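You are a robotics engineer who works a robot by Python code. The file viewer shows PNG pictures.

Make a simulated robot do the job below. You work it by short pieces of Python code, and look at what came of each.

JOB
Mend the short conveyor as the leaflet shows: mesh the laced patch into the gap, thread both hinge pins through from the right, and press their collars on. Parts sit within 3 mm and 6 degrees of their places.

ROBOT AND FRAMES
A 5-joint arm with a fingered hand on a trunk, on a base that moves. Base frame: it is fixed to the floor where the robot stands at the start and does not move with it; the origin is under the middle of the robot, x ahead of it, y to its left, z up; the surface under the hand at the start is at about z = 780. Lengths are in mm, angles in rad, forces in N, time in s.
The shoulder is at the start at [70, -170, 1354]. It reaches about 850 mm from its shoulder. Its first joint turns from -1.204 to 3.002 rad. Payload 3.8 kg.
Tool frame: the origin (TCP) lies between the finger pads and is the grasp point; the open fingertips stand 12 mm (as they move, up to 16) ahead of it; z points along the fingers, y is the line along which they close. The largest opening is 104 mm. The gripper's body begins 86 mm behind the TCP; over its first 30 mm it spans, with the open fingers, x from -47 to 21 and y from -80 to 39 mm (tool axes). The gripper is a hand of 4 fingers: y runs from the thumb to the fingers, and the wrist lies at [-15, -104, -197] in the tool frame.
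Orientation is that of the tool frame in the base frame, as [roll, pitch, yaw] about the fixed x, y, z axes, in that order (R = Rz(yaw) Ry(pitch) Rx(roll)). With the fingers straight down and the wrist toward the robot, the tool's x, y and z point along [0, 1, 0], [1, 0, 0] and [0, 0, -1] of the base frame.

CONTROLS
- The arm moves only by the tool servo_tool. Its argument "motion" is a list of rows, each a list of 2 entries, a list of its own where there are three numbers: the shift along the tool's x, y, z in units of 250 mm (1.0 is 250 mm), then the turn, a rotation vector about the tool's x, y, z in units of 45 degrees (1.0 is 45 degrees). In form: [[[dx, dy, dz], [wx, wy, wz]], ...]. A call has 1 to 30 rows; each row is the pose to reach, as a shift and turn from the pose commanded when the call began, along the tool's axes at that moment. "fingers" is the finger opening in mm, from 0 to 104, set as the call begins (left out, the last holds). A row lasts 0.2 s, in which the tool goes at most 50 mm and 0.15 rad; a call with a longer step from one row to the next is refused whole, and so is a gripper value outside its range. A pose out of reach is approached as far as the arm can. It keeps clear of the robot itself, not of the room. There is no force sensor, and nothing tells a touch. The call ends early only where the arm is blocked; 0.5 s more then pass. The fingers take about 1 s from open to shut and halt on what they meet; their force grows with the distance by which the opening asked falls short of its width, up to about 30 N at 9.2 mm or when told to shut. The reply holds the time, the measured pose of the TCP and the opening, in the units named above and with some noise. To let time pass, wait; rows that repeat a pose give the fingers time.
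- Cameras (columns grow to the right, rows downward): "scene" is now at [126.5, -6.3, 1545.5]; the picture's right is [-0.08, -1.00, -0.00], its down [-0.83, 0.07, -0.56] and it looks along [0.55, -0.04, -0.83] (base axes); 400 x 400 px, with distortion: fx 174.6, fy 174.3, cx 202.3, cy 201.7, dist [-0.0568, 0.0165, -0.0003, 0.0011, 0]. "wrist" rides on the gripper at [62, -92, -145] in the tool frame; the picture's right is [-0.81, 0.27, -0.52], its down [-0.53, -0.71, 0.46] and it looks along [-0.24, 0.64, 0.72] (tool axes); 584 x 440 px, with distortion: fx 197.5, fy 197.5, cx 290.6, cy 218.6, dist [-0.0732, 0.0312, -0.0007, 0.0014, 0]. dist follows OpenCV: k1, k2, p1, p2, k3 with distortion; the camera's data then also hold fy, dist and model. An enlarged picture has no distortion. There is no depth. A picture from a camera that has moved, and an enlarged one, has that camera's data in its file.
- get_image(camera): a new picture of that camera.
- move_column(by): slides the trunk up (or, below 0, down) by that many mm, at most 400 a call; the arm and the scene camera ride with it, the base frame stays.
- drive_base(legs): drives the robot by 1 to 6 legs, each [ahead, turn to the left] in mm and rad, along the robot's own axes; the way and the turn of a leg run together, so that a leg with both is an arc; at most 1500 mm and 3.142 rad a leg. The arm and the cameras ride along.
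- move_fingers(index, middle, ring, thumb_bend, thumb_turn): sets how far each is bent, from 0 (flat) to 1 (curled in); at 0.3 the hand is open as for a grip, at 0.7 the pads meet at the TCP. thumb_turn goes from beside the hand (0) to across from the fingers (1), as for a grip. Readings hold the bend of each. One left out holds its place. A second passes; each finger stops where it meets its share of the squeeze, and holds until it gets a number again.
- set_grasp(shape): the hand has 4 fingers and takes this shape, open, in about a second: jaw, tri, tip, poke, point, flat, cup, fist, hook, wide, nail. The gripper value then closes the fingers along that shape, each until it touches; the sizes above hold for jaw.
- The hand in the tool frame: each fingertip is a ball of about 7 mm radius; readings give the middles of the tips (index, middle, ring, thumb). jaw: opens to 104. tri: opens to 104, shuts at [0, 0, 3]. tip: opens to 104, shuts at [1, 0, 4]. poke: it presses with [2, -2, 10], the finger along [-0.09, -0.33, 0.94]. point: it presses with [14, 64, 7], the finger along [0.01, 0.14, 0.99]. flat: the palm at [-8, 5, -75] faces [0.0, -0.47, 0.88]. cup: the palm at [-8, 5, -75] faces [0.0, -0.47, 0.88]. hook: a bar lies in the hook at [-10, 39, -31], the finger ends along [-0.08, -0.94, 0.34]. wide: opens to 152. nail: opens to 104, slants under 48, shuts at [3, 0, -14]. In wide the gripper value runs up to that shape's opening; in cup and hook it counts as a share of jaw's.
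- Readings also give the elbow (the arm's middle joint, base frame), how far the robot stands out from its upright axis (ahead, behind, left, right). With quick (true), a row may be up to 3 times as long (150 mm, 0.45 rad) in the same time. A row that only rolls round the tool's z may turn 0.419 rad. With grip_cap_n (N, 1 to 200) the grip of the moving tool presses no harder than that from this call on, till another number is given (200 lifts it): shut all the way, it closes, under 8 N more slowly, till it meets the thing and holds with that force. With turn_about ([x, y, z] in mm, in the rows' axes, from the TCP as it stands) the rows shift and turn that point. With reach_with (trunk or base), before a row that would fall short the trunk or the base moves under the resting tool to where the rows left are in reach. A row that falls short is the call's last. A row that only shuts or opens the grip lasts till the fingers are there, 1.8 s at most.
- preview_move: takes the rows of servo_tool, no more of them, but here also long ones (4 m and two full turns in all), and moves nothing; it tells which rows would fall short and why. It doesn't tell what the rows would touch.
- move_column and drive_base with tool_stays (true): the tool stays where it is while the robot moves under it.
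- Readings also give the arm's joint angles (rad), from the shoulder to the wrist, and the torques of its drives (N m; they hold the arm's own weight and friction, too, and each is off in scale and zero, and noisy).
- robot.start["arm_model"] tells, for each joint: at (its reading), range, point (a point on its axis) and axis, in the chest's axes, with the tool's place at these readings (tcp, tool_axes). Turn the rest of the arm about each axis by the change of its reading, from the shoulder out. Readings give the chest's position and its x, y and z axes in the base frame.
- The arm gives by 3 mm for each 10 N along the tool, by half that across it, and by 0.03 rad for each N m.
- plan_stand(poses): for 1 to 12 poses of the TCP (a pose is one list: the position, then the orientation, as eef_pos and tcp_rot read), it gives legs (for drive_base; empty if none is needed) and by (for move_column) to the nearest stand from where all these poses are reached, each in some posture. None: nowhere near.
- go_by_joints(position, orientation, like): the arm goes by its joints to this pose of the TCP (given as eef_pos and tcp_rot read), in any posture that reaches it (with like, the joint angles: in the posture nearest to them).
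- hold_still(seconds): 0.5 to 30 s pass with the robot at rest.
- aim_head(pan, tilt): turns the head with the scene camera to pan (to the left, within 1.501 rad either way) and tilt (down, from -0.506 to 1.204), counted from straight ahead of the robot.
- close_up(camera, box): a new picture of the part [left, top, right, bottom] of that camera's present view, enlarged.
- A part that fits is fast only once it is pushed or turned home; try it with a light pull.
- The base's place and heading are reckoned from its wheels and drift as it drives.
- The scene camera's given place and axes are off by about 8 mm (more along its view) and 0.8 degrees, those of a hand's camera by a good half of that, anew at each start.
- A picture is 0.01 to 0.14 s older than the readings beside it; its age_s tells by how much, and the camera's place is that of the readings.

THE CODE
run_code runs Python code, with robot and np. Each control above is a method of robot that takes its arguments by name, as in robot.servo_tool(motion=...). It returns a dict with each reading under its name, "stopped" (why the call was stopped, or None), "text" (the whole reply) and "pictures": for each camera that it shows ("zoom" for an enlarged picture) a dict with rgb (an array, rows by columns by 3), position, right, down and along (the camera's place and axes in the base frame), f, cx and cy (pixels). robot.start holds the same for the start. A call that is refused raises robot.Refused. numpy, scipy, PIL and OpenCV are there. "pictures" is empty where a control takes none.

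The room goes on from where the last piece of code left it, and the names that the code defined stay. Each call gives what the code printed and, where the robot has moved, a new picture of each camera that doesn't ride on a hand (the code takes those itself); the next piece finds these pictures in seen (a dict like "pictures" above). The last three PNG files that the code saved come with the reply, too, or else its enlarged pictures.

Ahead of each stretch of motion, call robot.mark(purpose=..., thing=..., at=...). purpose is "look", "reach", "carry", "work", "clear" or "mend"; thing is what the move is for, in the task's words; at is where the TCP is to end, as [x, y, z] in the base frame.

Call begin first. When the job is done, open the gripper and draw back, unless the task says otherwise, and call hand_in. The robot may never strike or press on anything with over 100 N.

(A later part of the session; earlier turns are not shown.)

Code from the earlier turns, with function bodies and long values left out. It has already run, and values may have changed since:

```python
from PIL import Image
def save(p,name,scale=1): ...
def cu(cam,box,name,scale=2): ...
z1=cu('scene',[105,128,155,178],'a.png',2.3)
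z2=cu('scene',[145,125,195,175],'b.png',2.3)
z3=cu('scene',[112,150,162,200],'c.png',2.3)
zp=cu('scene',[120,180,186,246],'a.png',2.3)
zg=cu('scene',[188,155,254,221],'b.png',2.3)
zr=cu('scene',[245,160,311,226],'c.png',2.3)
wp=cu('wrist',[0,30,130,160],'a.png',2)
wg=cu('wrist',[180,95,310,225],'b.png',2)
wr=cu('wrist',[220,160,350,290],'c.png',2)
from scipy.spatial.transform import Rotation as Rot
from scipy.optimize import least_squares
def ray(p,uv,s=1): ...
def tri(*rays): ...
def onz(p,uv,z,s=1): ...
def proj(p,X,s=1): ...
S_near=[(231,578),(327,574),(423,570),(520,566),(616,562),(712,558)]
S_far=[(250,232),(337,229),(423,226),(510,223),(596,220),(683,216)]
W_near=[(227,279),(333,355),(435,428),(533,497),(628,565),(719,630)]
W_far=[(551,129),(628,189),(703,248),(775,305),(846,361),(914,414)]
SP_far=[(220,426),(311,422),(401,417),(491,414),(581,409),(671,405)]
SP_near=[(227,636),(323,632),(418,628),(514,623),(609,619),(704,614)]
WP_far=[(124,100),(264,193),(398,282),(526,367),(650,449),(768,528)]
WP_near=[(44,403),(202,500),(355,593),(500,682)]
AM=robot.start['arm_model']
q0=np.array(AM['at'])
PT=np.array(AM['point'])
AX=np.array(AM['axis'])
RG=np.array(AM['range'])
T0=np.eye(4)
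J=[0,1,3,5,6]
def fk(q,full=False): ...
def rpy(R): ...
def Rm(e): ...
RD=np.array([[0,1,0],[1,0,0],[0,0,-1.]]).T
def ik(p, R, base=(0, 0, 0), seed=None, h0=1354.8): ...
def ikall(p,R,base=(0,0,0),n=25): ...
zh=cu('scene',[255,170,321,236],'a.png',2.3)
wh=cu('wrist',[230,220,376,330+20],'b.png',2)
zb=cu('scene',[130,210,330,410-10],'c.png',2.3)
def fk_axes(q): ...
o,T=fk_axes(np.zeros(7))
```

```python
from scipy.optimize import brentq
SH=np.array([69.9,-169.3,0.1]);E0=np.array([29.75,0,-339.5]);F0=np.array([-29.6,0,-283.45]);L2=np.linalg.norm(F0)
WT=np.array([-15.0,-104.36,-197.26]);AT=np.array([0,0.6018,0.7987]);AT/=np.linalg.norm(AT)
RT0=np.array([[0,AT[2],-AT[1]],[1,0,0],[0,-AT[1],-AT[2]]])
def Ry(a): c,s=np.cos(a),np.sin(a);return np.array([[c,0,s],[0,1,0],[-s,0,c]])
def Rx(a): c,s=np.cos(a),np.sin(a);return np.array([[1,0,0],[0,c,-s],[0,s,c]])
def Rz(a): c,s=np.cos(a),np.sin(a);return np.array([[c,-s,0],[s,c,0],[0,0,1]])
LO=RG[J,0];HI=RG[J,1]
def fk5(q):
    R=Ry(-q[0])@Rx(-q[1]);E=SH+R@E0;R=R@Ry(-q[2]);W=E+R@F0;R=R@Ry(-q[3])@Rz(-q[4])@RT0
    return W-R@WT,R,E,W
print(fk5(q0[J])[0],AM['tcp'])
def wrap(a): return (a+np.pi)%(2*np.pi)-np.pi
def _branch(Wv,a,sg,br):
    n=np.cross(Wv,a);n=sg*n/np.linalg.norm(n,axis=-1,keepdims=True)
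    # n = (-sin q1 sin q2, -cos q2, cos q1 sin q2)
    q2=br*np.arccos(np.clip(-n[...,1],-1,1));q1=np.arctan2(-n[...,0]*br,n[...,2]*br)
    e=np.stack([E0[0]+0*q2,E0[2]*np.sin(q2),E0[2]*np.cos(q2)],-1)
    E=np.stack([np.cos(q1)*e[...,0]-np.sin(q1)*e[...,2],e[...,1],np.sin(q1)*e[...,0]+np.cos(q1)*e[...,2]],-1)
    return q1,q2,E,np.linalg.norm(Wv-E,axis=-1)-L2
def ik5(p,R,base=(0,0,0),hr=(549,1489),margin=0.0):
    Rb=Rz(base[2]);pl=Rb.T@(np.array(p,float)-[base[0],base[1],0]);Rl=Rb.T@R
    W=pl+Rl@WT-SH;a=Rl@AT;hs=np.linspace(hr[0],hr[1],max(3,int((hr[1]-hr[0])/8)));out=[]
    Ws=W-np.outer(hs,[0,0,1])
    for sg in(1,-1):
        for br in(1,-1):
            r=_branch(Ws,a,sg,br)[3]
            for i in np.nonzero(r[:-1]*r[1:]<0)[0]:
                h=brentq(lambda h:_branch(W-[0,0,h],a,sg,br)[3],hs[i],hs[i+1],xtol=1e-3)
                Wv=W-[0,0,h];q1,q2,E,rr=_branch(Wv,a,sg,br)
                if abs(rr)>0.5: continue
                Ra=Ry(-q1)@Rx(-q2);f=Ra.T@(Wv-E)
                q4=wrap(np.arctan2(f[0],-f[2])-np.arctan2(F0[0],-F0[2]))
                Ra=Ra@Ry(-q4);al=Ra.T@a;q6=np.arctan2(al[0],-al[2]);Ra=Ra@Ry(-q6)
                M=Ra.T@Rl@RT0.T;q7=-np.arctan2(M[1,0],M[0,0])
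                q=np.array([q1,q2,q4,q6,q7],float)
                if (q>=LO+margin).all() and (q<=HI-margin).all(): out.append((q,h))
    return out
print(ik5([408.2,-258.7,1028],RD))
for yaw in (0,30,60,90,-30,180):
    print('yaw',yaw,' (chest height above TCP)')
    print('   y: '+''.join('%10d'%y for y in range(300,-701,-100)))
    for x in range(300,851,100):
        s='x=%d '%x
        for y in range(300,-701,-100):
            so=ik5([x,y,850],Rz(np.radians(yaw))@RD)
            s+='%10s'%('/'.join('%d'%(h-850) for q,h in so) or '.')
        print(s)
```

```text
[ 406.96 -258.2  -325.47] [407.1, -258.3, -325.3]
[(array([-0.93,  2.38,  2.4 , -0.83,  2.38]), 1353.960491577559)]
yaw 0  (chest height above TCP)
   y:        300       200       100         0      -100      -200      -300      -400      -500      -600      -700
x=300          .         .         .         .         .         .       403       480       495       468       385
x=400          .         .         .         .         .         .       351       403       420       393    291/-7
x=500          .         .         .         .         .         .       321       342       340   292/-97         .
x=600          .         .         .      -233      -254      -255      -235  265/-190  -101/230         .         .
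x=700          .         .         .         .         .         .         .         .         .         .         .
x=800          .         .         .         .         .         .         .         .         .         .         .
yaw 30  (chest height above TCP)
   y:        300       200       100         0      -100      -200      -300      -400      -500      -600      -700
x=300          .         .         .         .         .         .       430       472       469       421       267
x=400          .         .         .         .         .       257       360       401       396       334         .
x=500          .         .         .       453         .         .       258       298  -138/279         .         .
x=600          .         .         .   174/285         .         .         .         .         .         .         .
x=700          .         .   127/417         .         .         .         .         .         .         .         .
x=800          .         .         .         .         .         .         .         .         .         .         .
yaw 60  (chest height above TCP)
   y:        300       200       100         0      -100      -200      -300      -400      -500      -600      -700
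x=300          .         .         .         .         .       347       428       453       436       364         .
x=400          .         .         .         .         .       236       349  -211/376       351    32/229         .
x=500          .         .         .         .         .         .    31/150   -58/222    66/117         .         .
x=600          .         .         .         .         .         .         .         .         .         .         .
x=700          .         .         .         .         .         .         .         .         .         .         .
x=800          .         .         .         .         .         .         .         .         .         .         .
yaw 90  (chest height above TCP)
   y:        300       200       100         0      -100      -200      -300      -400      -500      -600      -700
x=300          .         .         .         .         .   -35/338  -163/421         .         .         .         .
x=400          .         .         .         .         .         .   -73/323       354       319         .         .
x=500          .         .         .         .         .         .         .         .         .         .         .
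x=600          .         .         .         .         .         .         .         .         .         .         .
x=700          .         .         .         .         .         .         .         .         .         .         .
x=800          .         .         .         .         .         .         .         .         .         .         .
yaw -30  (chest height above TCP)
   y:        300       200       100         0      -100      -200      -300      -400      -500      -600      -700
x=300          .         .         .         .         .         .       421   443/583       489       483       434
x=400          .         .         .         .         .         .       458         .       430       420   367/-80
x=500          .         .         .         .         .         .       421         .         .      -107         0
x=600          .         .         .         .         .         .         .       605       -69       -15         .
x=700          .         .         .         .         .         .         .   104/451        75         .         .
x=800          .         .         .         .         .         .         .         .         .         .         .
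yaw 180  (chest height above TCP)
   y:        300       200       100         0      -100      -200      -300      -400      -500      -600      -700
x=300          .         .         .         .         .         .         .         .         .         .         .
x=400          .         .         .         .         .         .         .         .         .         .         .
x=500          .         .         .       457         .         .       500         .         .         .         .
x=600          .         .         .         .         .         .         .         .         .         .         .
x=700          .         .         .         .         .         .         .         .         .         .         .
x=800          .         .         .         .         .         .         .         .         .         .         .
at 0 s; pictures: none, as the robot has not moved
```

```python
from PIL import ImageDraw
st=robot.start
def toolpose(r): return np.array(r['eef_pos'],float),Rm(r['tcp_rot'])
def ball_outline(p,C,rad,s):
    d=C-p['position'];D=np.linalg.norm(d);d=d/D
    e1=np.cross(d,[0.3,0.2,1]);e1/=np.linalg.norm(e1);e2=np.cross(d,e1)
    rr=rad*np.sqrt(1-(rad/D)**2);c=C-d*rad*rad/D
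    return [tuple(proj(p,c+rr*(np.cos(t)*e1+np.sin(t)*e2),s)) for t in np.linspace(0,2*np.pi,40)]
def big(p,s): return Image.fromarray(p['rgb']).resize((int(p['rgb'].shape[1]*s),int(p['rgb'].shape[0]*s)),Image.LANCZOS)
def overlay_tips(p,r,s,name,gain=1.6):
    im=big(p,s).point(lambda v:min(255,int(v*gain)));d=ImageDraw.Draw(im);P,R=toolpose(r)
    for t in r['fingertips']: d.line(ball_outline(p,P+R@np.array(t),7,s),fill=(255,0,0))
    im.save(name)
overlay_tips(zh,st,2.3,'a.png');overlay_tips(wh,st,2,'b.png');overlay_tips(wr,st,2,'c.png')
```

```text
at 0 s; pictures: a.png, b.png, c.png
```

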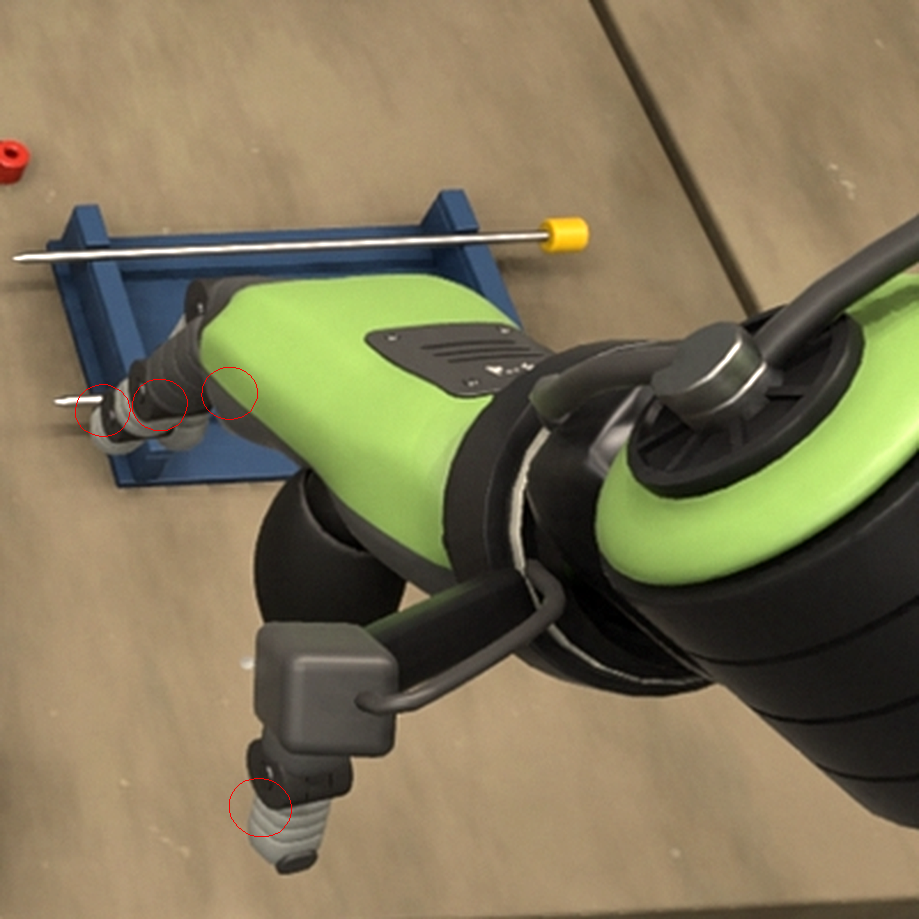

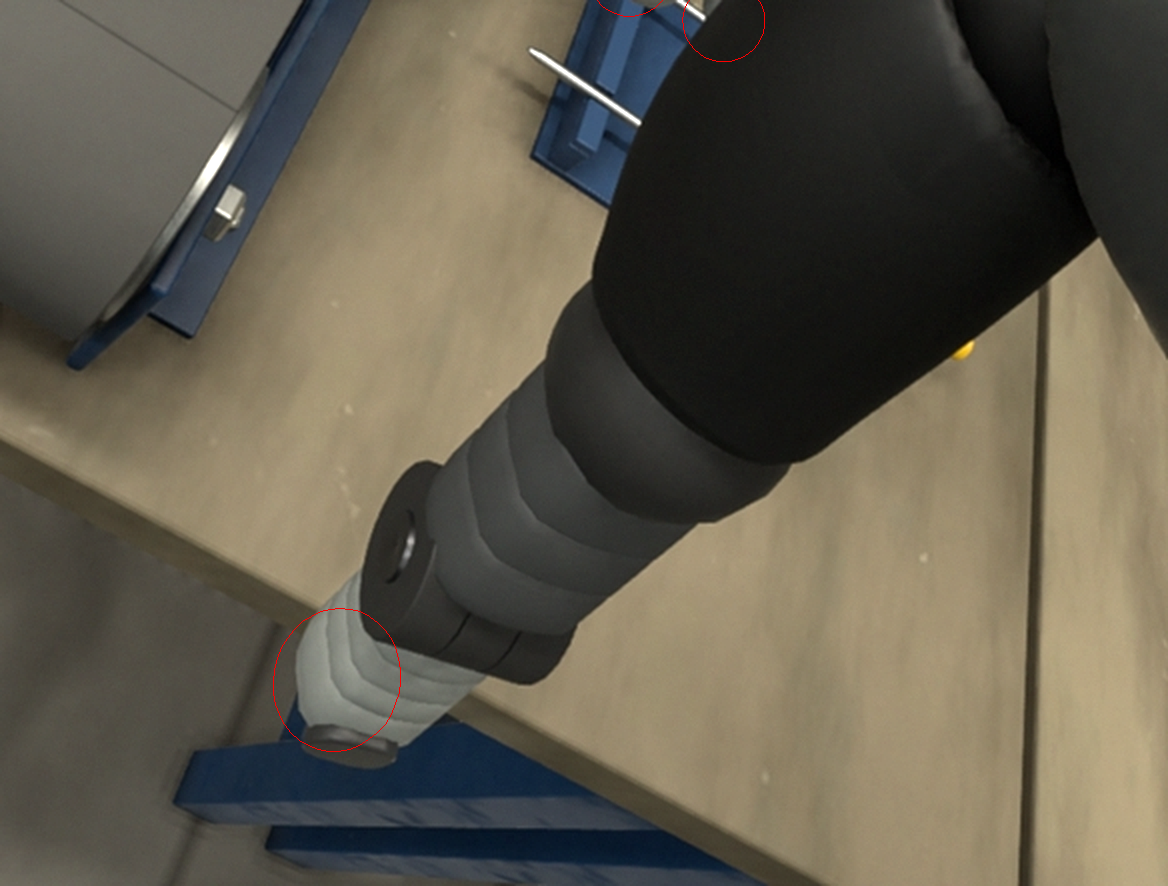

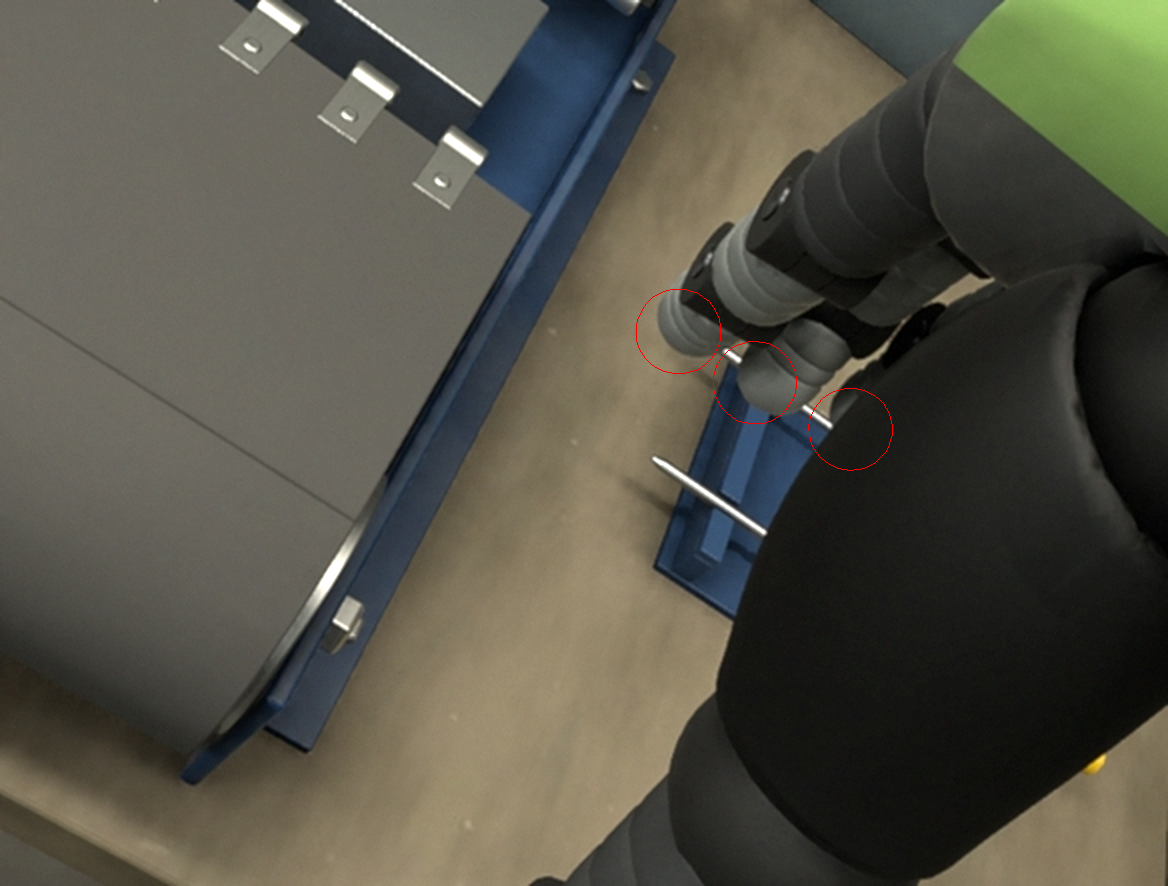

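```python
def cu2(cam,X,name=None,scale=2,w=None,gain=1.0):
    # six-fold enlargement around world point X (or a pixel)
    p=robot.get_image(camera=cam)['pictures'][cam]
    c=proj(p,X) if len(X)==3 else np.array(X,float)
    H,Wd=p['rgb'].shape[:2];w=w or Wd/6;h=w*H/Wd
    c=np.clip(c,[w/2,h/2],[Wd-w/2-1,H-h/2-1])
    z=robot.close_up(camera=cam,box=[int(round(v)) for v in (c[0]-w/2,c[1]-h/2,c[0]+w/2,c[1]+h/2)])['pictures']['zoom']
    z['cam']=cam;z['s']=scale;z['stand']=STAND
    if name: big(z,scale).point(lambda v:min(255,int(255*(v/255)**(1/gain)))).save(name)
    return z
STAND=0
P,R=toolpose(st)
wt=cu2('wrist',P+R@np.array([-3,59,3]),'a.png',2,w=70,gain=1.4)
wc=cu2('wrist',[650,-240,880],'b.png',2,gain=1.6)
wd=cu2('wrist',[660,-60,880],'c.png',2,gain=1.6)
```

```text
at 0 s; pictures: a.png, b.png, c.png
```

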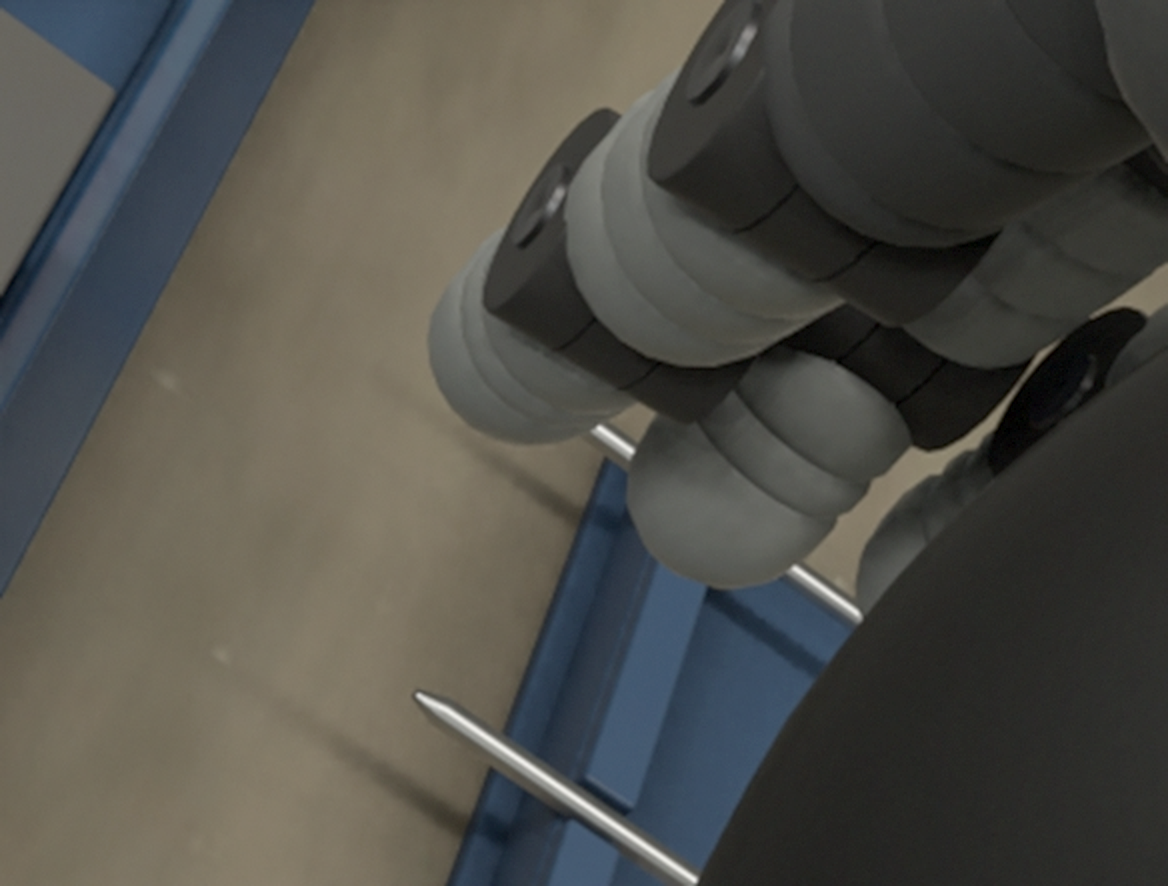

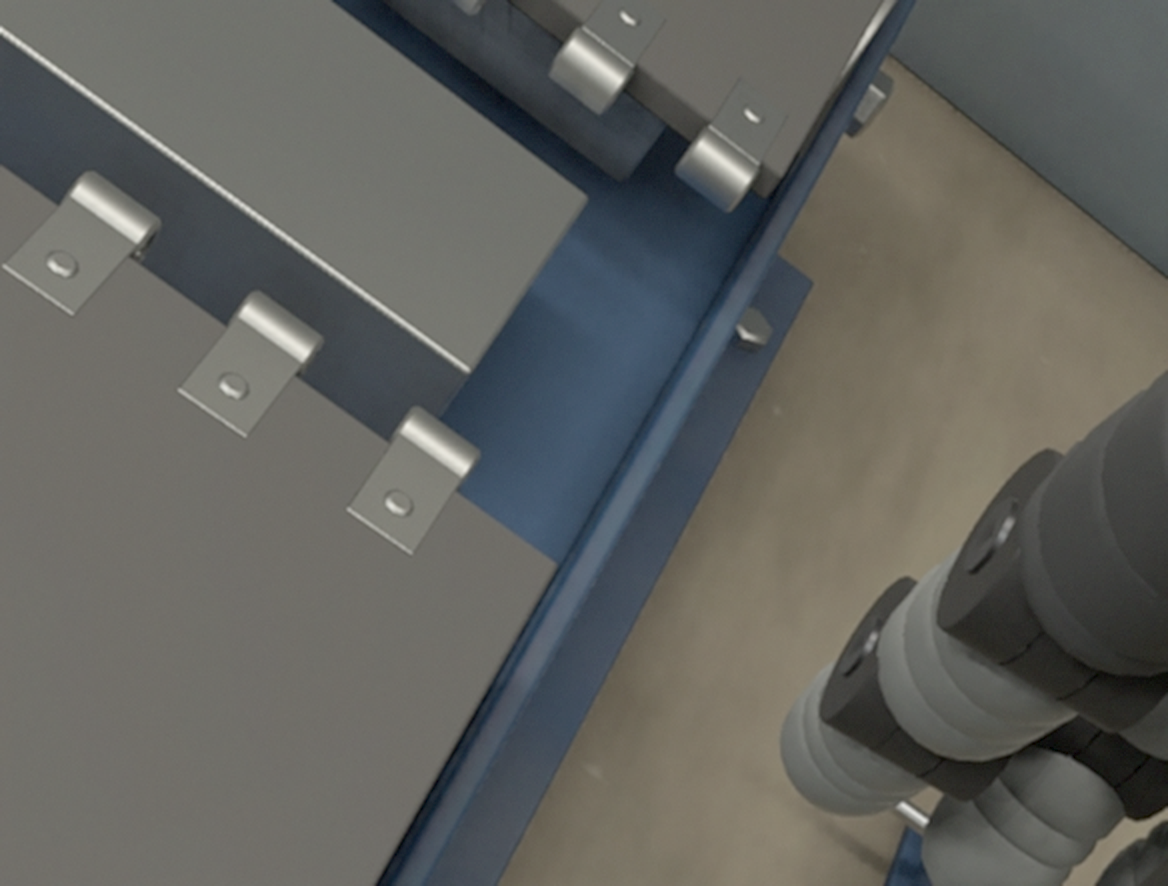

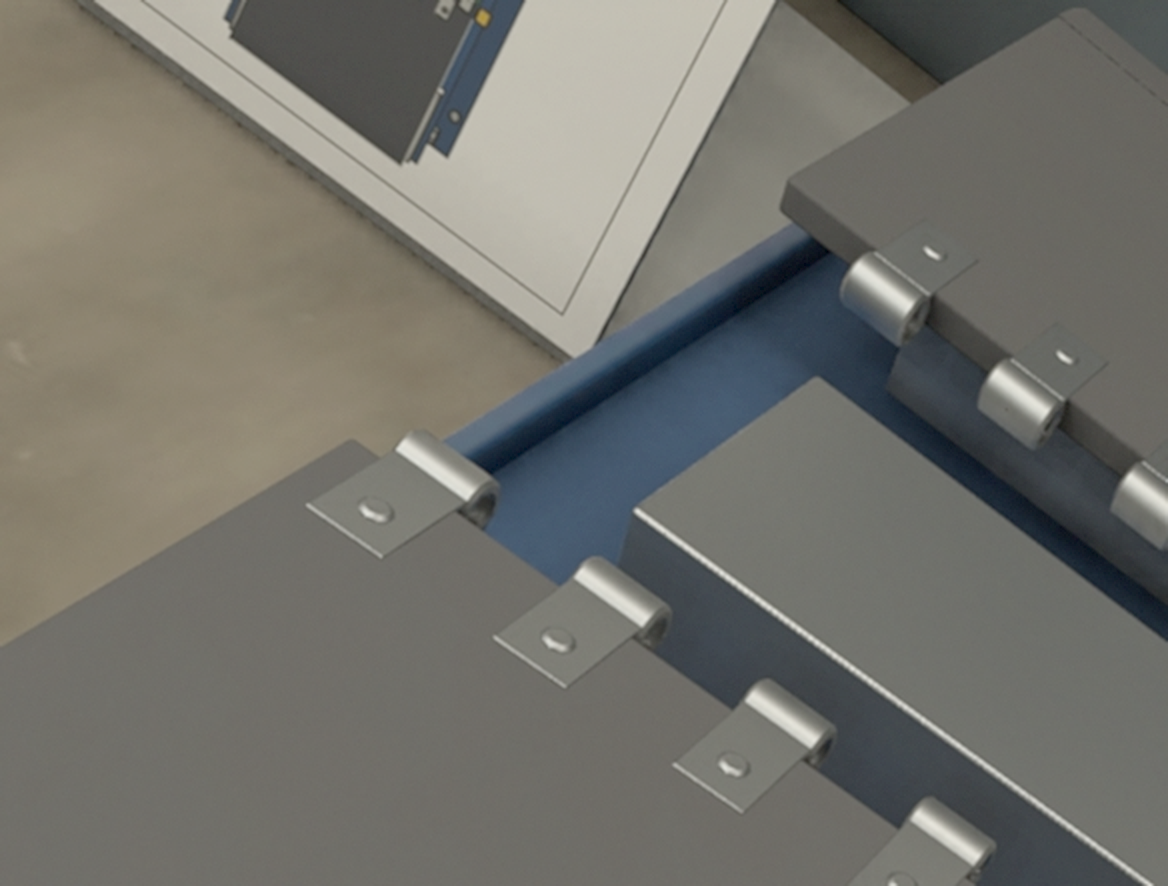

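```python
for z in (zp,zg,zr,zh,zb,z1,z2,z3): z.update(cam='scene',s=2.3,stand=0)
for z in (wp,wg,wr,wh): z.update(cam='wrist',s=2,stand=0)
OBS=[]   # (pic, uv, name, sigma in displayed px)
KNOWN={} # name -> (point in reading frame, stand, sigma)
FLAT=[]  # groups of names at one height
CAL={'scene':np.zeros(6),'wrist':np.zeros(6)}; STD={0:np.zeros(3)}; PTS={}
def obs(p,names,uvs,sig=1.2):
    if isinstance(names,str): names=[names];uvs=[uvs]
    for n,uv in zip(names,uvs):
        if uv is not None: OBS.append((p,np.array(uv,float),n,sig))
def standT(k,std=None):
    d=(std or STD).get(k,np.zeros(3));R=Rz(d[2]/1000);c=np.array([600.,-100,0]);return R,c-R@c+[d[0],d[1],0]
def corr(p,cal=None,std=None):
    c=(cal or CAL)[p['cam']];A=np.array([p['right'],p['down'],p['along']]).T
    u,_,vt=np.linalg.svd(A);A=u@vt
    pos=p['position']+A@c[:3];A=A@Rot.from_rotvec(c[3:]/1000).as_matrix()
    R,t=standT(p['stand'],std);A=R@A;pos=R@pos+t
    o={k:p[k] for k in('f','cx','cy','fy','dist','rgb','s','cam','stand') if k in p};o.update(position=pos,right=A[:,0],down=A[:,1],along=A[:,2]);return o
def RAY(p,uv): return ray(corr(p),uv,p['s'])
def PROJ(p,X): return proj(corr(p),X,p['s'])
def ONZ(p,uv,z): return onz(corr(p),uv,z,p['s'])
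def bundle(verbose=True):
    names=sorted({o[2] for o in OBS});idx={n:i for i,n in enumerate(names)}
    for n in names:
        if n not in PTS:
            rs=[RAY(o[0],o[1]) for o in OBS if o[2]==n]
            PTS[n]=KNOWN[n][0].copy() if n in KNOWN else (tri(*rs)[0] if len(rs)>1 else rs[0][0]+600*rs[0][1])
    sts=sorted({o[0]['stand'] for o in OBS}-{0});pics={id(o[0]):o[0] for o in OBS}
    x0=np.r_[CAL['scene'],CAL['wrist'],np.ravel([STD.get(k,np.zeros(3)) for k in sts]),np.ravel([PTS[n] for n in names])]
    def un(x):
        std={0:np.zeros(3)};std.update({k:x[12+3*i:15+3*i] for i,k in enumerate(sts)})
        return {'scene':x[:6],'wrist':x[6:12]},std,x[12+3*len(sts):].reshape(-1,3)
    def f(x):
        cal,std,X=un(x);cp={k:corr(p,cal,std) for k,p in pics.items()}
        r=[(proj(cp[id(p)],X[idx[n]],p['s'])-uv)/sg for p,uv,n,sg in OBS]
        r+=[cal['scene']/[5,5,8,10,10,10],cal['wrist']/[3,3,4,6,6,6]]+[std[k]/[15,15,30] for k in sts]
        for n,(P,k,sg) in KNOWN.items():
            if n in idx: R,t=standT(k,std);r.append((X[idx[n]]-(R@P+t))/sg)
        for g in FLAT:
            zz=np.array([X[idx[n],2] for n in g if n in idx])
            if len(zz)>1: r.append((zz-zz.mean())/0.15)
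        return np.concatenate(r)
    s=least_squares(f,x0,loss='soft_l1',f_scale=2,max_nfev=30)
    cal,std,X=un(s.x);CAL.update(cal);STD.update(std)
    for n in names: PTS[n]=X[idx[n]]
    sd=np.sqrt(np.diag(np.linalg.pinv(s.jac.T@s.jac)))
    rr=s.fun[:2*len(OBS)].reshape(-1,2)
    if verbose:
        print('rms',np.sqrt((rr**2).mean()).round(2),'cal',CAL,'sd',sd[:12],'stands',STD)
        print('worst',[(OBS[i][2],OBS[i][0]['cam'],OBS[i][0]['stand'],rr[i].round(1).tolist()) for i in np.argsort(-np.abs(rr).max(1))[:5]])
CN=['cn%d'%i for i in range(6)];CF=['cf%d'%i for i in range(6)];PN=['pn%d'%i for i in range(6)];PF=['pf%d'%i for i in range(6)]
obs(zg,CN+CF,S_near+S_far);obs(wg,CN+CF,W_near+W_far)
obs(zp,PF+PN,SP_far+SP_near);obs(wp,PF+PN[2:],WP_far+WP_near,2)
BK=['bfl','bfr','bnr','bnl'];obs(zg,BK,[(264,343),(650,327),(678,463),(276,479)]);obs(wg,BK,[(485,201),(823,459),(759,556),(378,279)])
obs(zg,['enl','enr','efl'],[(195,554),(790,530),(175,258)],2);obs(wg,['enl','enr','efl'],[(213,238),(806,662),(468,86)],2)
obs(zp,['pcfr','pcnr','pcfl'],[(751,378),(741,643),(194,402)],2);obs(wp,['pcfr','pcnr','pcfl'],[(902,582),(515,737),(133,65)],3)
obs(zp,'colA',(428,242));obs(wp,'colA',(731,276),2)
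obs(zr,'tipN',(193,541));obs(wr,'tipN',(654,459));obs(zr,'rack',(254,624));obs(wr,'rack',(655,568))
P,R=toolpose(st)
for n,t in zip(['i0','m0','r0','t0'],[[6,58.6,3],[-10.7,59.2,4],[-28,59.4,0],[0,-59.8,2.1]]): KNOWN[n]=(P+R@np.array(t),0,0.7)
obs(wt,['i0','m0'],[(533,340),(733,485)],6);obs(zh,['i0','m0','t0'],[(116,429),(182,425),(279,833)],3);obs(wh,'t0',(360,672),8)
FLAT+= [CN+CF,PN+PF,BK,['enl','enr','efl'],['pcfr','pcnr','pcfl']]
bundle()
for n in PTS: print(n,PTS[n])
```

```text
rms 13.3 cal {'scene': array([ 7.01,  1.69, 14.31, 11.26, -7.48,  6.17]), 'wrist': array([  0.49,   3.06,  -4.28,   8.68, -11.25,   6.65])} sd [3.53 3.31 7.13 4.93 4.9  5.02 0.96 0.98 2.43 3.69 4.17 4.56] stands {0: array([0., 0., 0.])}
worst [('pn0', 'scene', 0, [0.7, 122.2]), ('pn1', 'scene', 0, [0.5, 109.8]), ('rack', 'wrist', 0, [-0.3, -14.0]), ('pcfl', 'scene', 0, [-10.2, -1.0]), ('tipN', 'wrist', 0, [-0.0, -9.7])]
bfl [696.82 -74.53 896.31]
bfr [ 691.62 -210.41  896.26]
bnl [635.4  -72.66 896.3 ]
bnr [ 630.42 -208.83  896.25]
cf0 [742.17 -73.37 904.37]
cf1 [ 740.9  -104.72  904.37]
cf2 [ 739.61 -135.99  904.35]
cf3 [ 738.15 -167.22  904.34]
cf4 [ 736.81 -198.47  904.32]
cf5 [ 735.8  -229.61  904.33]
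cn0 [590.77 -52.69 904.43]
cn1 [589.07 -84.52 904.37]
cn2 [ 587.89 -115.91  904.35]
cn3 [ 586.77 -147.23  904.35]
cn4 [ 585.85 -178.58  904.47]
cn5 [ 584.49 -209.87  904.3 ]
colA [675.57 220.47 812.79]
efl [732.22 -46.23 904.74]
enl [600.5  -42.35 904.76]
enr [ 593.12 -236.88  904.74]
i0 [ 467.3  -252.9  1026.37]
m0 [ 467.59 -270.49 1025.45]
pcfl [602.8  296.88 827.42]
pcfr [595.15  97.13 827.43]
pcnr [491.85  98.78 827.43]
pf0 [585.27 275.69 835.82]
pf1 [584.28 244.38 835.8 ]
pf2 [583.55 213.36 835.77]
pf3 [582.28 182.22 835.76]
pf4 [581.54 151.15 835.75]
pf5 [580.44 120.09 835.75]
pn0 [452.14 254.82 835.85]
pn1 [456.07 225.63 835.74]
pn2 [501.72 200.06 835.76]
pn3 [500.72 168.93 835.77]
pn4 [499.72 137.74 835.74]
pn5 [498.8  106.66 835.74]
rack [ 565.8  -336.97  832.56]
t0 [ 348.01 -258.86 1025.74]
tipN [ 596.72 -320.81  841.59]
at 0 s; pictures: none, as the robot has not moved
```

```python
OBS[:]=[o for o in OBS if o[2] not in('pn0','pn1','rack')]
PTS.clear();CAL['scene']=np.zeros(6);CAL['wrist']=np.zeros(6)
bundle();bundle()
for n in PTS: print(n,PTS[n])
```

```text
rms 0.29 cal {'scene': array([-1.75, -3.52,  3.46,  4.23, -1.98,  3.  ]), 'wrist': array([-2.73,  3.04,  1.84,  4.63, -2.53, -1.68])} sd [2.85 2.99 5.02 4.29 3.77 4.32 0.8  0.82 1.73 3.17 3.33 3.87] stands {0: array([0., 0., 0.])}
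worst [('pcnr', 'scene', 0, [0.4, -1.0]), ('bnl', 'scene', 0, [0.1, 0.9]), ('bnl', 'wrist', 0, [0.5, -0.8]), ('pcnr', 'wrist', 0, [-0.7, 0.3]), ('enr', 'scene', 0, [-0.7, -0.2])]
rms 0.29 cal {'scene': array([-1.75, -3.52,  3.46,  4.23, -1.98,  3.  ]), 'wrist': array([-2.73,  3.04,  1.84,  4.63, -2.53, -1.68])} sd [2.85 2.99 5.02 4.29 3.77 4.32 0.8  0.82 1.73 3.17 3.33 3.87] stands {0: array([0., 0., 0.])}
worst [('pcnr', 'scene', 0, [0.4, -1.0]), ('bnl', 'scene', 0, [0.1, 0.9]), ('bnl', 'wrist', 0, [0.5, -0.8]), ('pcnr', 'wrist', 0, [-0.7, 0.3]), ('enr', 'scene', 0, [-0.7, -0.2])]
bfl [712.66 -72.58 879.36]
bfr [ 708.45 -213.44  879.37]
bnl [649.14 -70.72 879.35]
bnr [ 645.11 -211.87  879.36]
cf0 [759.12 -71.41 888.06]
cf1 [ 758.13 -103.75  888.06]
cf2 [ 757.1  -136.08  888.05]
cf3 [ 755.91 -168.43  888.06]
cf4 [ 754.83 -200.87  888.05]
cf5 [ 754.11 -233.25  888.06]
cn0 [602.24 -50.54 888.08]
cn1 [601.21 -82.96 888.06]
cn2 [ 600.19 -115.38  888.05]
cn3 [ 599.27 -147.82  888.07]
cn4 [ 598.24 -180.38  888.06]
cn5 [ 597.2  -212.83  888.06]
colA [691.91 232.73 788.22]
efl [748.95 -43.26 887.89]
enl [613.01 -39.39 887.9 ]
enr [ 606.97 -241.08  887.9 ]
i0 [ 466.99 -252.37 1025.15]
m0 [ 467.36 -269.81 1024.33]
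pcfl [613.12 305.78 806.87]
pcfr [606.84 103.6  806.87]
pcnr [500.37 105.3  806.86]
pf0 [601.17 294.34 807.91]
pf1 [600.2  261.74 807.91]
pf2 [599.53 229.43 807.9 ]
pf3 [598.34 196.98 807.9 ]
pf4 [597.7  164.55 807.9 ]
pf5 [596.67 132.07 807.9 ]
pn2 [513.89 215.74 807.91]
pn3 [512.92 183.27 807.93]
pn4 [512.   150.73 807.91]
pn5 [511.15 118.26 807.91]
t0 [ 348.32 -258.58 1025.68]
tipN [ 627.07 -339.71  799.11]
at 0 s; pictures: none, as the robot has not moved
```

```python
def line2(p1,a1,b1,p2,a2,b2):
    o,d1=RAY(p2,a2);_,d2=RAY(p2,b2);n=np.cross(d1,d2);out=[]
    for uv in (a1,b1):
        oo,d=RAY(p1,uv);out.append(oo+d*((o-oo)@n)/(d@n))
    return np.array(out)
print('left rail outer top',line2(zg,(138,250),(163,700),wd,(447,440),(793,226)))
print('block bottom near-left', [ONZ(zg,(274,535),z) for z in (850,855,860)])
print('bolt left', [ONZ(zg,(108,267),z) for z in (780,790)])
print('flange',[ONZ(zg,(83,207),z) for z in (780,785)],[ONZ(wc,(812,283),z) for z in (780,785)])
print('support far corner',[ONZ(wd,(889,390),z) for z in (845,850,855,860)])
zc=cu2('scene',[660,-140,880],'a.png',2.3,gain=1.7)
zl=cu2('scene',[130+28,165],'b.png',2.3,w=40)
zl2=cu2('scene',[180,170],'c.png',2.3,w=30)
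```

```text
left rail outer top [[790.7  -30.96 849.14]
 [578.81 -25.68 852.16]]
block bottom near-left [array([647.2 , -70.44, 850.  ]), array([643.49, -69.97, 855.  ]), array([639.78, -69.49, 860.  ])]
bolt left [array([847.44, -20.1 , 780.  ]), array([838.08, -19.9 , 790.  ])]
flange [array([883.68, -11.3 , 780.  ]), array([878.76, -11.26, 785.  ])] [array([ 873.92, -285.11,  780.  ]), array([ 866.73, -284.  ,  785.  ])]
support far corner [array([771.95, -69.29, 845.  ]), array([764.89, -71.27, 850.  ]), array([757.83, -73.25, 855.  ]), array([750.77, -75.24, 860.  ])]
at 0 s; pictures: a.png, b.png, c.png
```

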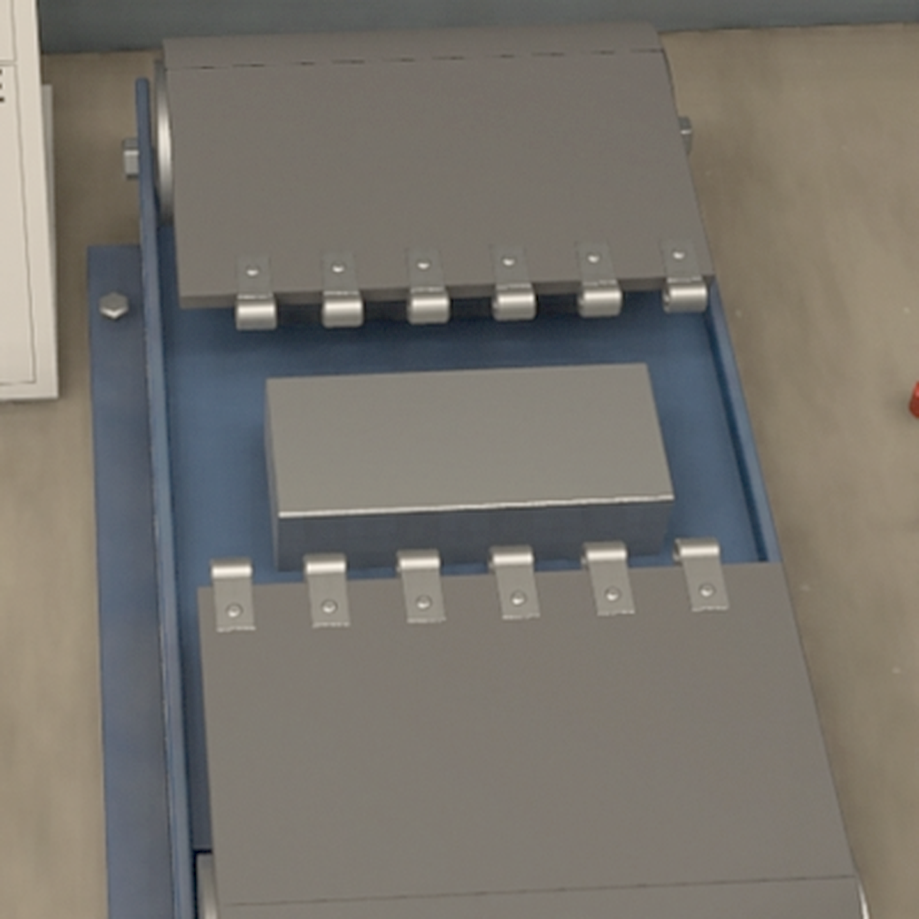

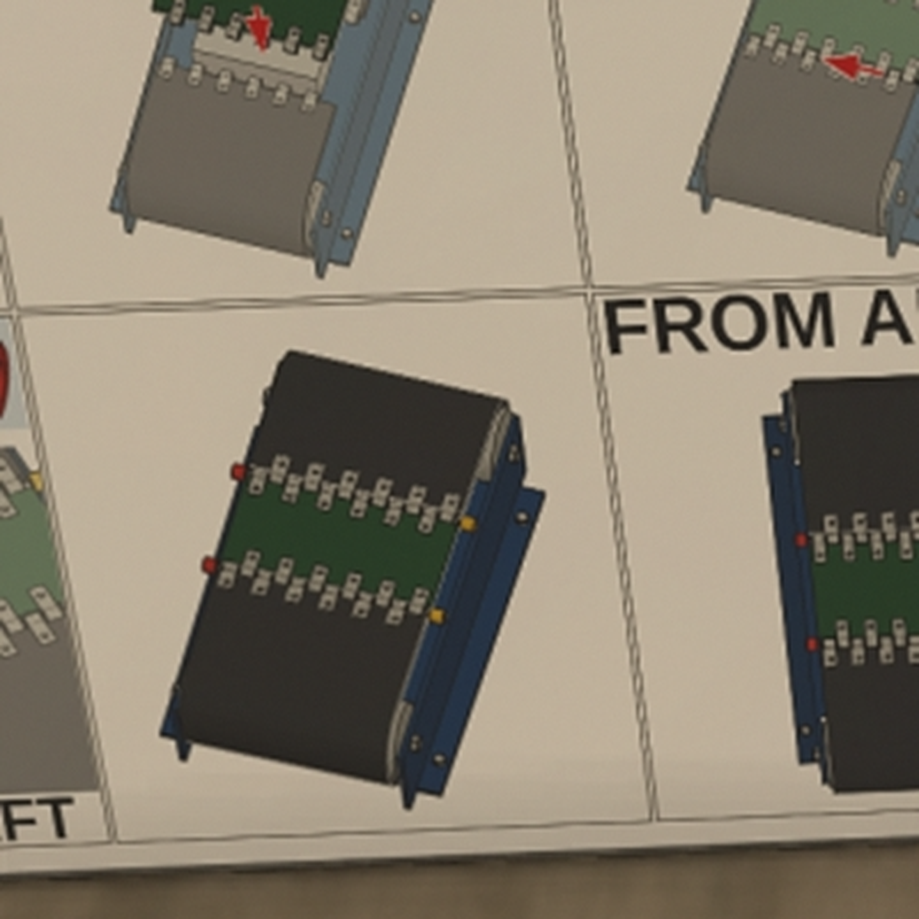

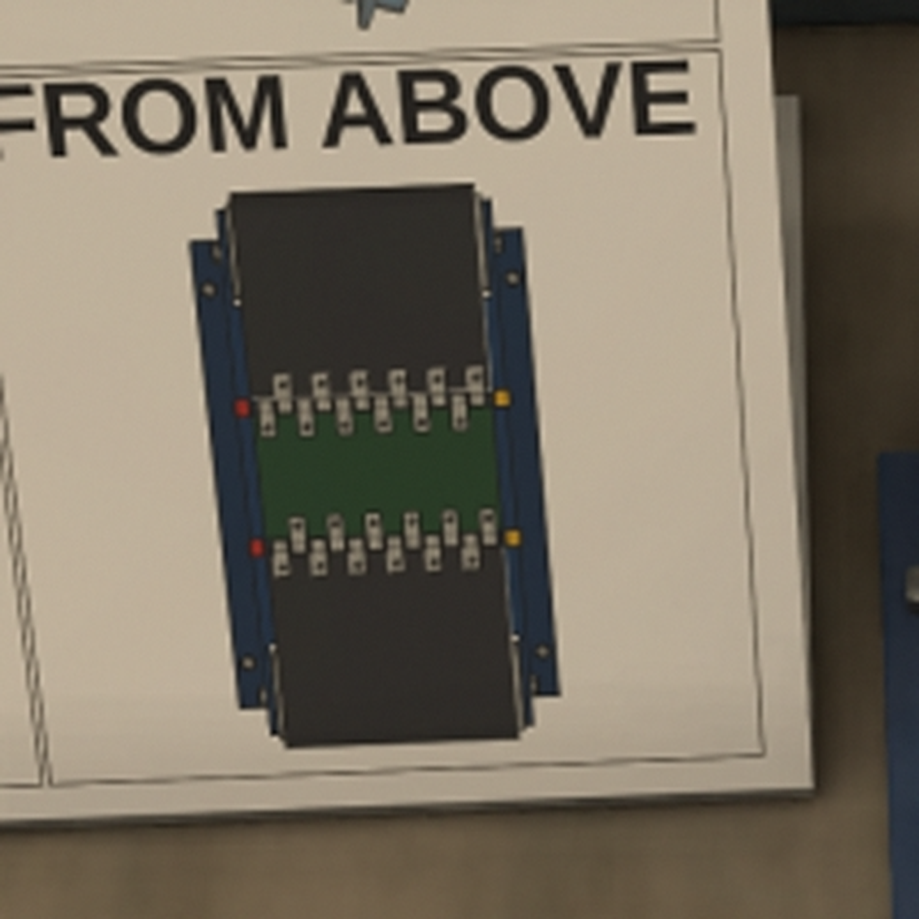

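```python
for m in ([[[0,0,0.1],[0,0,0]]],[[[0,0,0.3],[0,0,0]]],[[[0,0,0.8],[0,0,0]]],[[[0.1,0,0],[0,0,0]]],[[[0.4,0,0],[0,0,0]]],[[[0,0.2,0],[0,0,0]]],[[[0,0,0.04*i],[0,0,0]] for i in range(1,12)]):
    r=robot.preview_move(motion=m);P,R=toolpose(st)
    print(m[-1],'->',r['text'],'| my h:',[round(h) for q,h in ik5(P+R@np.array(m[-1][0])*250,R)]);print()
print(r.keys())
Rp=Rz(np.radians(-1.7))@RD
r=robot.plan_stand(poses=[[555,206,803]+list(rpy(Rp)),[680,-142,890]+list(rpy(Rp))]);print(r['text'])
```

```text
[[0, 0, 0.1], [0, 0, 0]] -> would fall short: row 1 (row 1: the arm can't take that pose from this posture; short by 23.0 mm and 0.0 rad; no clear posture reaches the last pose from here; it does with the tool turned by [0.192, 0.192, 0.0] rad about the base axes; with reach_with the robot looks for a place from which the rows are in reach)
fingertips at the last pose, as now bent (base frame): [[465.0, -252.0, 1001.0], [466.0, -269.0, 1000.0], [466.0, -286.0, 1004.0], [348.0, -259.0, 1001.0]] | my h: [1328]

[[0, 0, 0.3], [0, 0, 0]] -> would fall short: row 1 (row 1: the arm can't take that pose from this posture; short by 72.0 mm and 0.0 rad; no clear posture reaches the last pose from here; it does with the tool turned by [-0.262, 0.0, 0.0] rad about the base axes; with reach_with the robot looks for a place from which the rows are in reach)
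fingertips at the last pose, as now bent (base frame): [[465.0, -252.0, 951.0], [466.0, -269.0, 950.0], [466.0, -286.0, 954.0], [348.0, -259.0, 951.0]] | my h: [1279]

[[0, 0, 0.8], [0, 0, 0]] -> would fall short: row 1 (row 1: the arm can't take that pose from this posture; short by 197.0 mm and 0.0 rad; the last pose is in reach with the trunk moved by -200.0 mm; with reach_with the robot looks for a place from which the rows are in reach)
fingertips at the last pose, as now bent (base frame): [[465.0, -252.0, 826.0], [466.0, -269.0, 825.0], [466.0, -286.0, 829.0], [348.0, -259.0, 826.0]] | my h: [1154]

[[0.1, 0, 0], [0, 0, 0]] -> would fall short: row 1 (row 1: the arm can't take that pose from this posture; short by 14.0 mm and 0.017 rad; no clear posture reaches the last pose from here; with reach_with the robot looks for a place from which the rows are in reach)
fingertips at the last pose, as now bent (base frame): [[465.0, -227.0, 1026.0], [466.0, -244.0, 1025.0], [466.0, -261.0, 1029.0], [348.0, -234.0, 1026.0]] | my h: [1342]

[[0.4, 0, 0], [0, 0, 0]] -> would fall short: row 1 (row 1: the arm can't take that pose from this posture; short by 89.0 mm and 0.017 rad; the last pose is in reach with the trunk moved by 50.0 mm; with reach_with the robot looks for a place from which the rows are in reach)
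fingertips at the last pose, as now bent (base frame): [[465.0, -152.0, 1026.0], [466.0, -169.0, 1025.0], [466.0, -186.0, 1029.0], [348.0, -159.0, 1027.0]] | my h: []

[[0, 0.2, 0], [0, 0, 0]] -> every row is in reach
fingertips at the last pose, as now bent (base frame): [[515.0, -252.0, 1026.0], [516.0, -269.0, 1025.0], [516.0, -286.0, 1029.0], [398.0, -259.0, 1027.0]] | my h: [1348]

[[0, 0, 0.44], [0, 0, 0]] -> would fall short: row 1, 2, 3, 4, 5, 6, 7, 8, 9, 10, 11 (row 1: the arm can't take that pose from this posture; short by 8.0 mm and 0.0 rad; no clear posture reaches the last pose from here; it does with the tool turned by [-0.192, -0.192, 0.0] rad about the base axes; with reach_with the robot looks for a place from which the rows are in reach)
fingertips at the last pose, as now bent (base frame): [[465.0, -252.0, 916.0], [466.0, -269.0, 915.0], [466.0, -286.0, 919.0], [348.0, -259.0, 916.0]] | my h: [1244]

dict_keys(['stopped', 'text', 'would fall short', 'fingertips at the last pose, as now bent (base frame)', 'pictures'])
legs: None
by: None
at 0 s; pictures: scene
```

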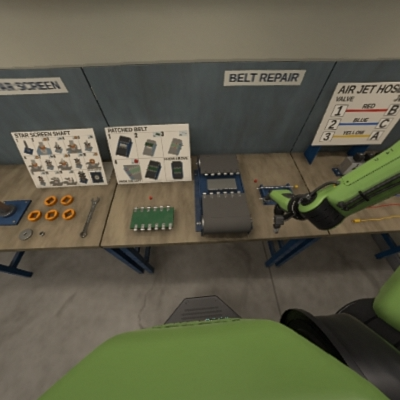

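```python
s0=st['pictures']['scene'];s0.update(cam='scene',s=1,stand=0)
print({k:v for k,v in s0.items() if k!='rgb'})
TZ=777
print('leaflet bottom',ONZ(z3,(117,625),TZ),ONZ(zg,(52,362),TZ))
w0=robot.get_image(camera='wrist')['pictures']['wrist'];w0.update(cam='wrist',s=1.5,stand=0)
print('leaflet top right',tri(RAY(s0,(188.5,123.5)),RAY(w0,(406,14))))
print('wall',ONZ(zc,(800,27),TZ),ONZ(zc,(100,50),TZ))
print('edge',[ONZ(zb,uv,TZ) for uv in [(0,175),(460,157),(919,135)]])
print('legs',[ONZ(zb,uv,0) for uv in [(120,300),(100,302),(55,303),(615,272),(635,274),(670,270)]])
print('conv front',ONZ(zb,(340,50),888),ONZ(zb,(540,45),888),ONZ(zb,(335,133),810),'back',ONZ(zc,(168,68),888))
print('collar B',ONZ(zr,(148,290),790),'A',ONZ(zp,(428,242),790))
for z in (800,810,820): print(z,'pins',ONZ(zr,(150,395),z),ONZ(zr,(683,372),z),ONZ(zr,(728,371),z),ONZ(zr,(193,541),z),ONZ(wr,(654,459),z))
print('rack',ONZ(zr,(254,624),TZ),ONZ(wr,(655,568),TZ))
rb=tri(RAY(zb,(258,414)),RAY(w0,(75,492)));print('base',rb,tri(RAY(zb,(397,402)),RAY(w0,(178,522))))
```

```text
{'position': array([ 126.5,   -6.3, 1545.5]), 'right': array([-0.08, -1.  , -0.  ]), 'down': array([-0.83,  0.07, -0.56]), 'along': array([ 0.55, -0.04, -0.83]), 'f': 174.6, 'cx': 202.3, 'cy': 201.7, 'fy': 174.3, 'dist': array([-0.06,  0.02, -0.  ,  0.  ,  0.  ]), 'model': 'radial', 'age_s': 0.017, 'cam': 'scene', 's': 1, 'stand': 0}
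leaflet bottom [812.16 433.92 777.  ] [798.67   6.27 777.  ]
leaflet top right (array([ 945.53,    1.28, 1046.36]), [0.15, 0.15])
wall [1002.54 -358.28  777.  ] [1014.45  -23.39  777.  ]
edge [array([438.15, 322.23, 777.  ]), array([ 418.78, -156.5 ,  777.  ]), array([ 403.39, -647.64,  777.  ])]
legs [array([479.89, 384.43,   0.  ]), array([479.33, 422.14,   0.  ]), array([484.42, 507.43,   0.  ]), array([ 454.24, -569.6 ,    0.  ]), array([ 447.46, -607.11,    0.  ]), array([ 449.3 , -676.99,    0.  ])]
conv front [495.16 -36.33 888.  ] [ 484.69 -232.42  888.  ] [442.25 -26.9  810.  ] back [873.77 -47.53 888.  ]
collar B [ 761.07 -358.54  790.  ] A [690.68 232.16 790.  ]
800 pins [ 698.1  -340.71  800.  ] [ 691.97 -558.15  800.  ] [ 690.98 -576.43  800.  ] [ 626.39 -339.18  800.  ] [ 626.43 -339.51  800.  ]
810 pins [ 690.49 -336.2   810.  ] [ 684.44 -550.72  810.  ] [ 683.46 -568.76  810.  ] [ 619.75 -334.69  810.  ] [ 617.96 -335.68  810.  ]
820 pins [ 682.88 -331.69  820.  ] [ 676.92 -543.29  820.  ] [ 675.95 -561.08  820.  ] [ 613.1 -330.2  820. ] [ 609.5  -331.85  820.  ]
rack [ 601.22 -362.76  777.  ] [ 600.09 -363.81  777.  ]
base (array([250.39, 110.52, 130.58]), [8.1, 8.1]) (array([ 251.47, -107.72,  175.74]), [0.6, 0.6])
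at 0 s; pictures: none, as the robot has not moved
```

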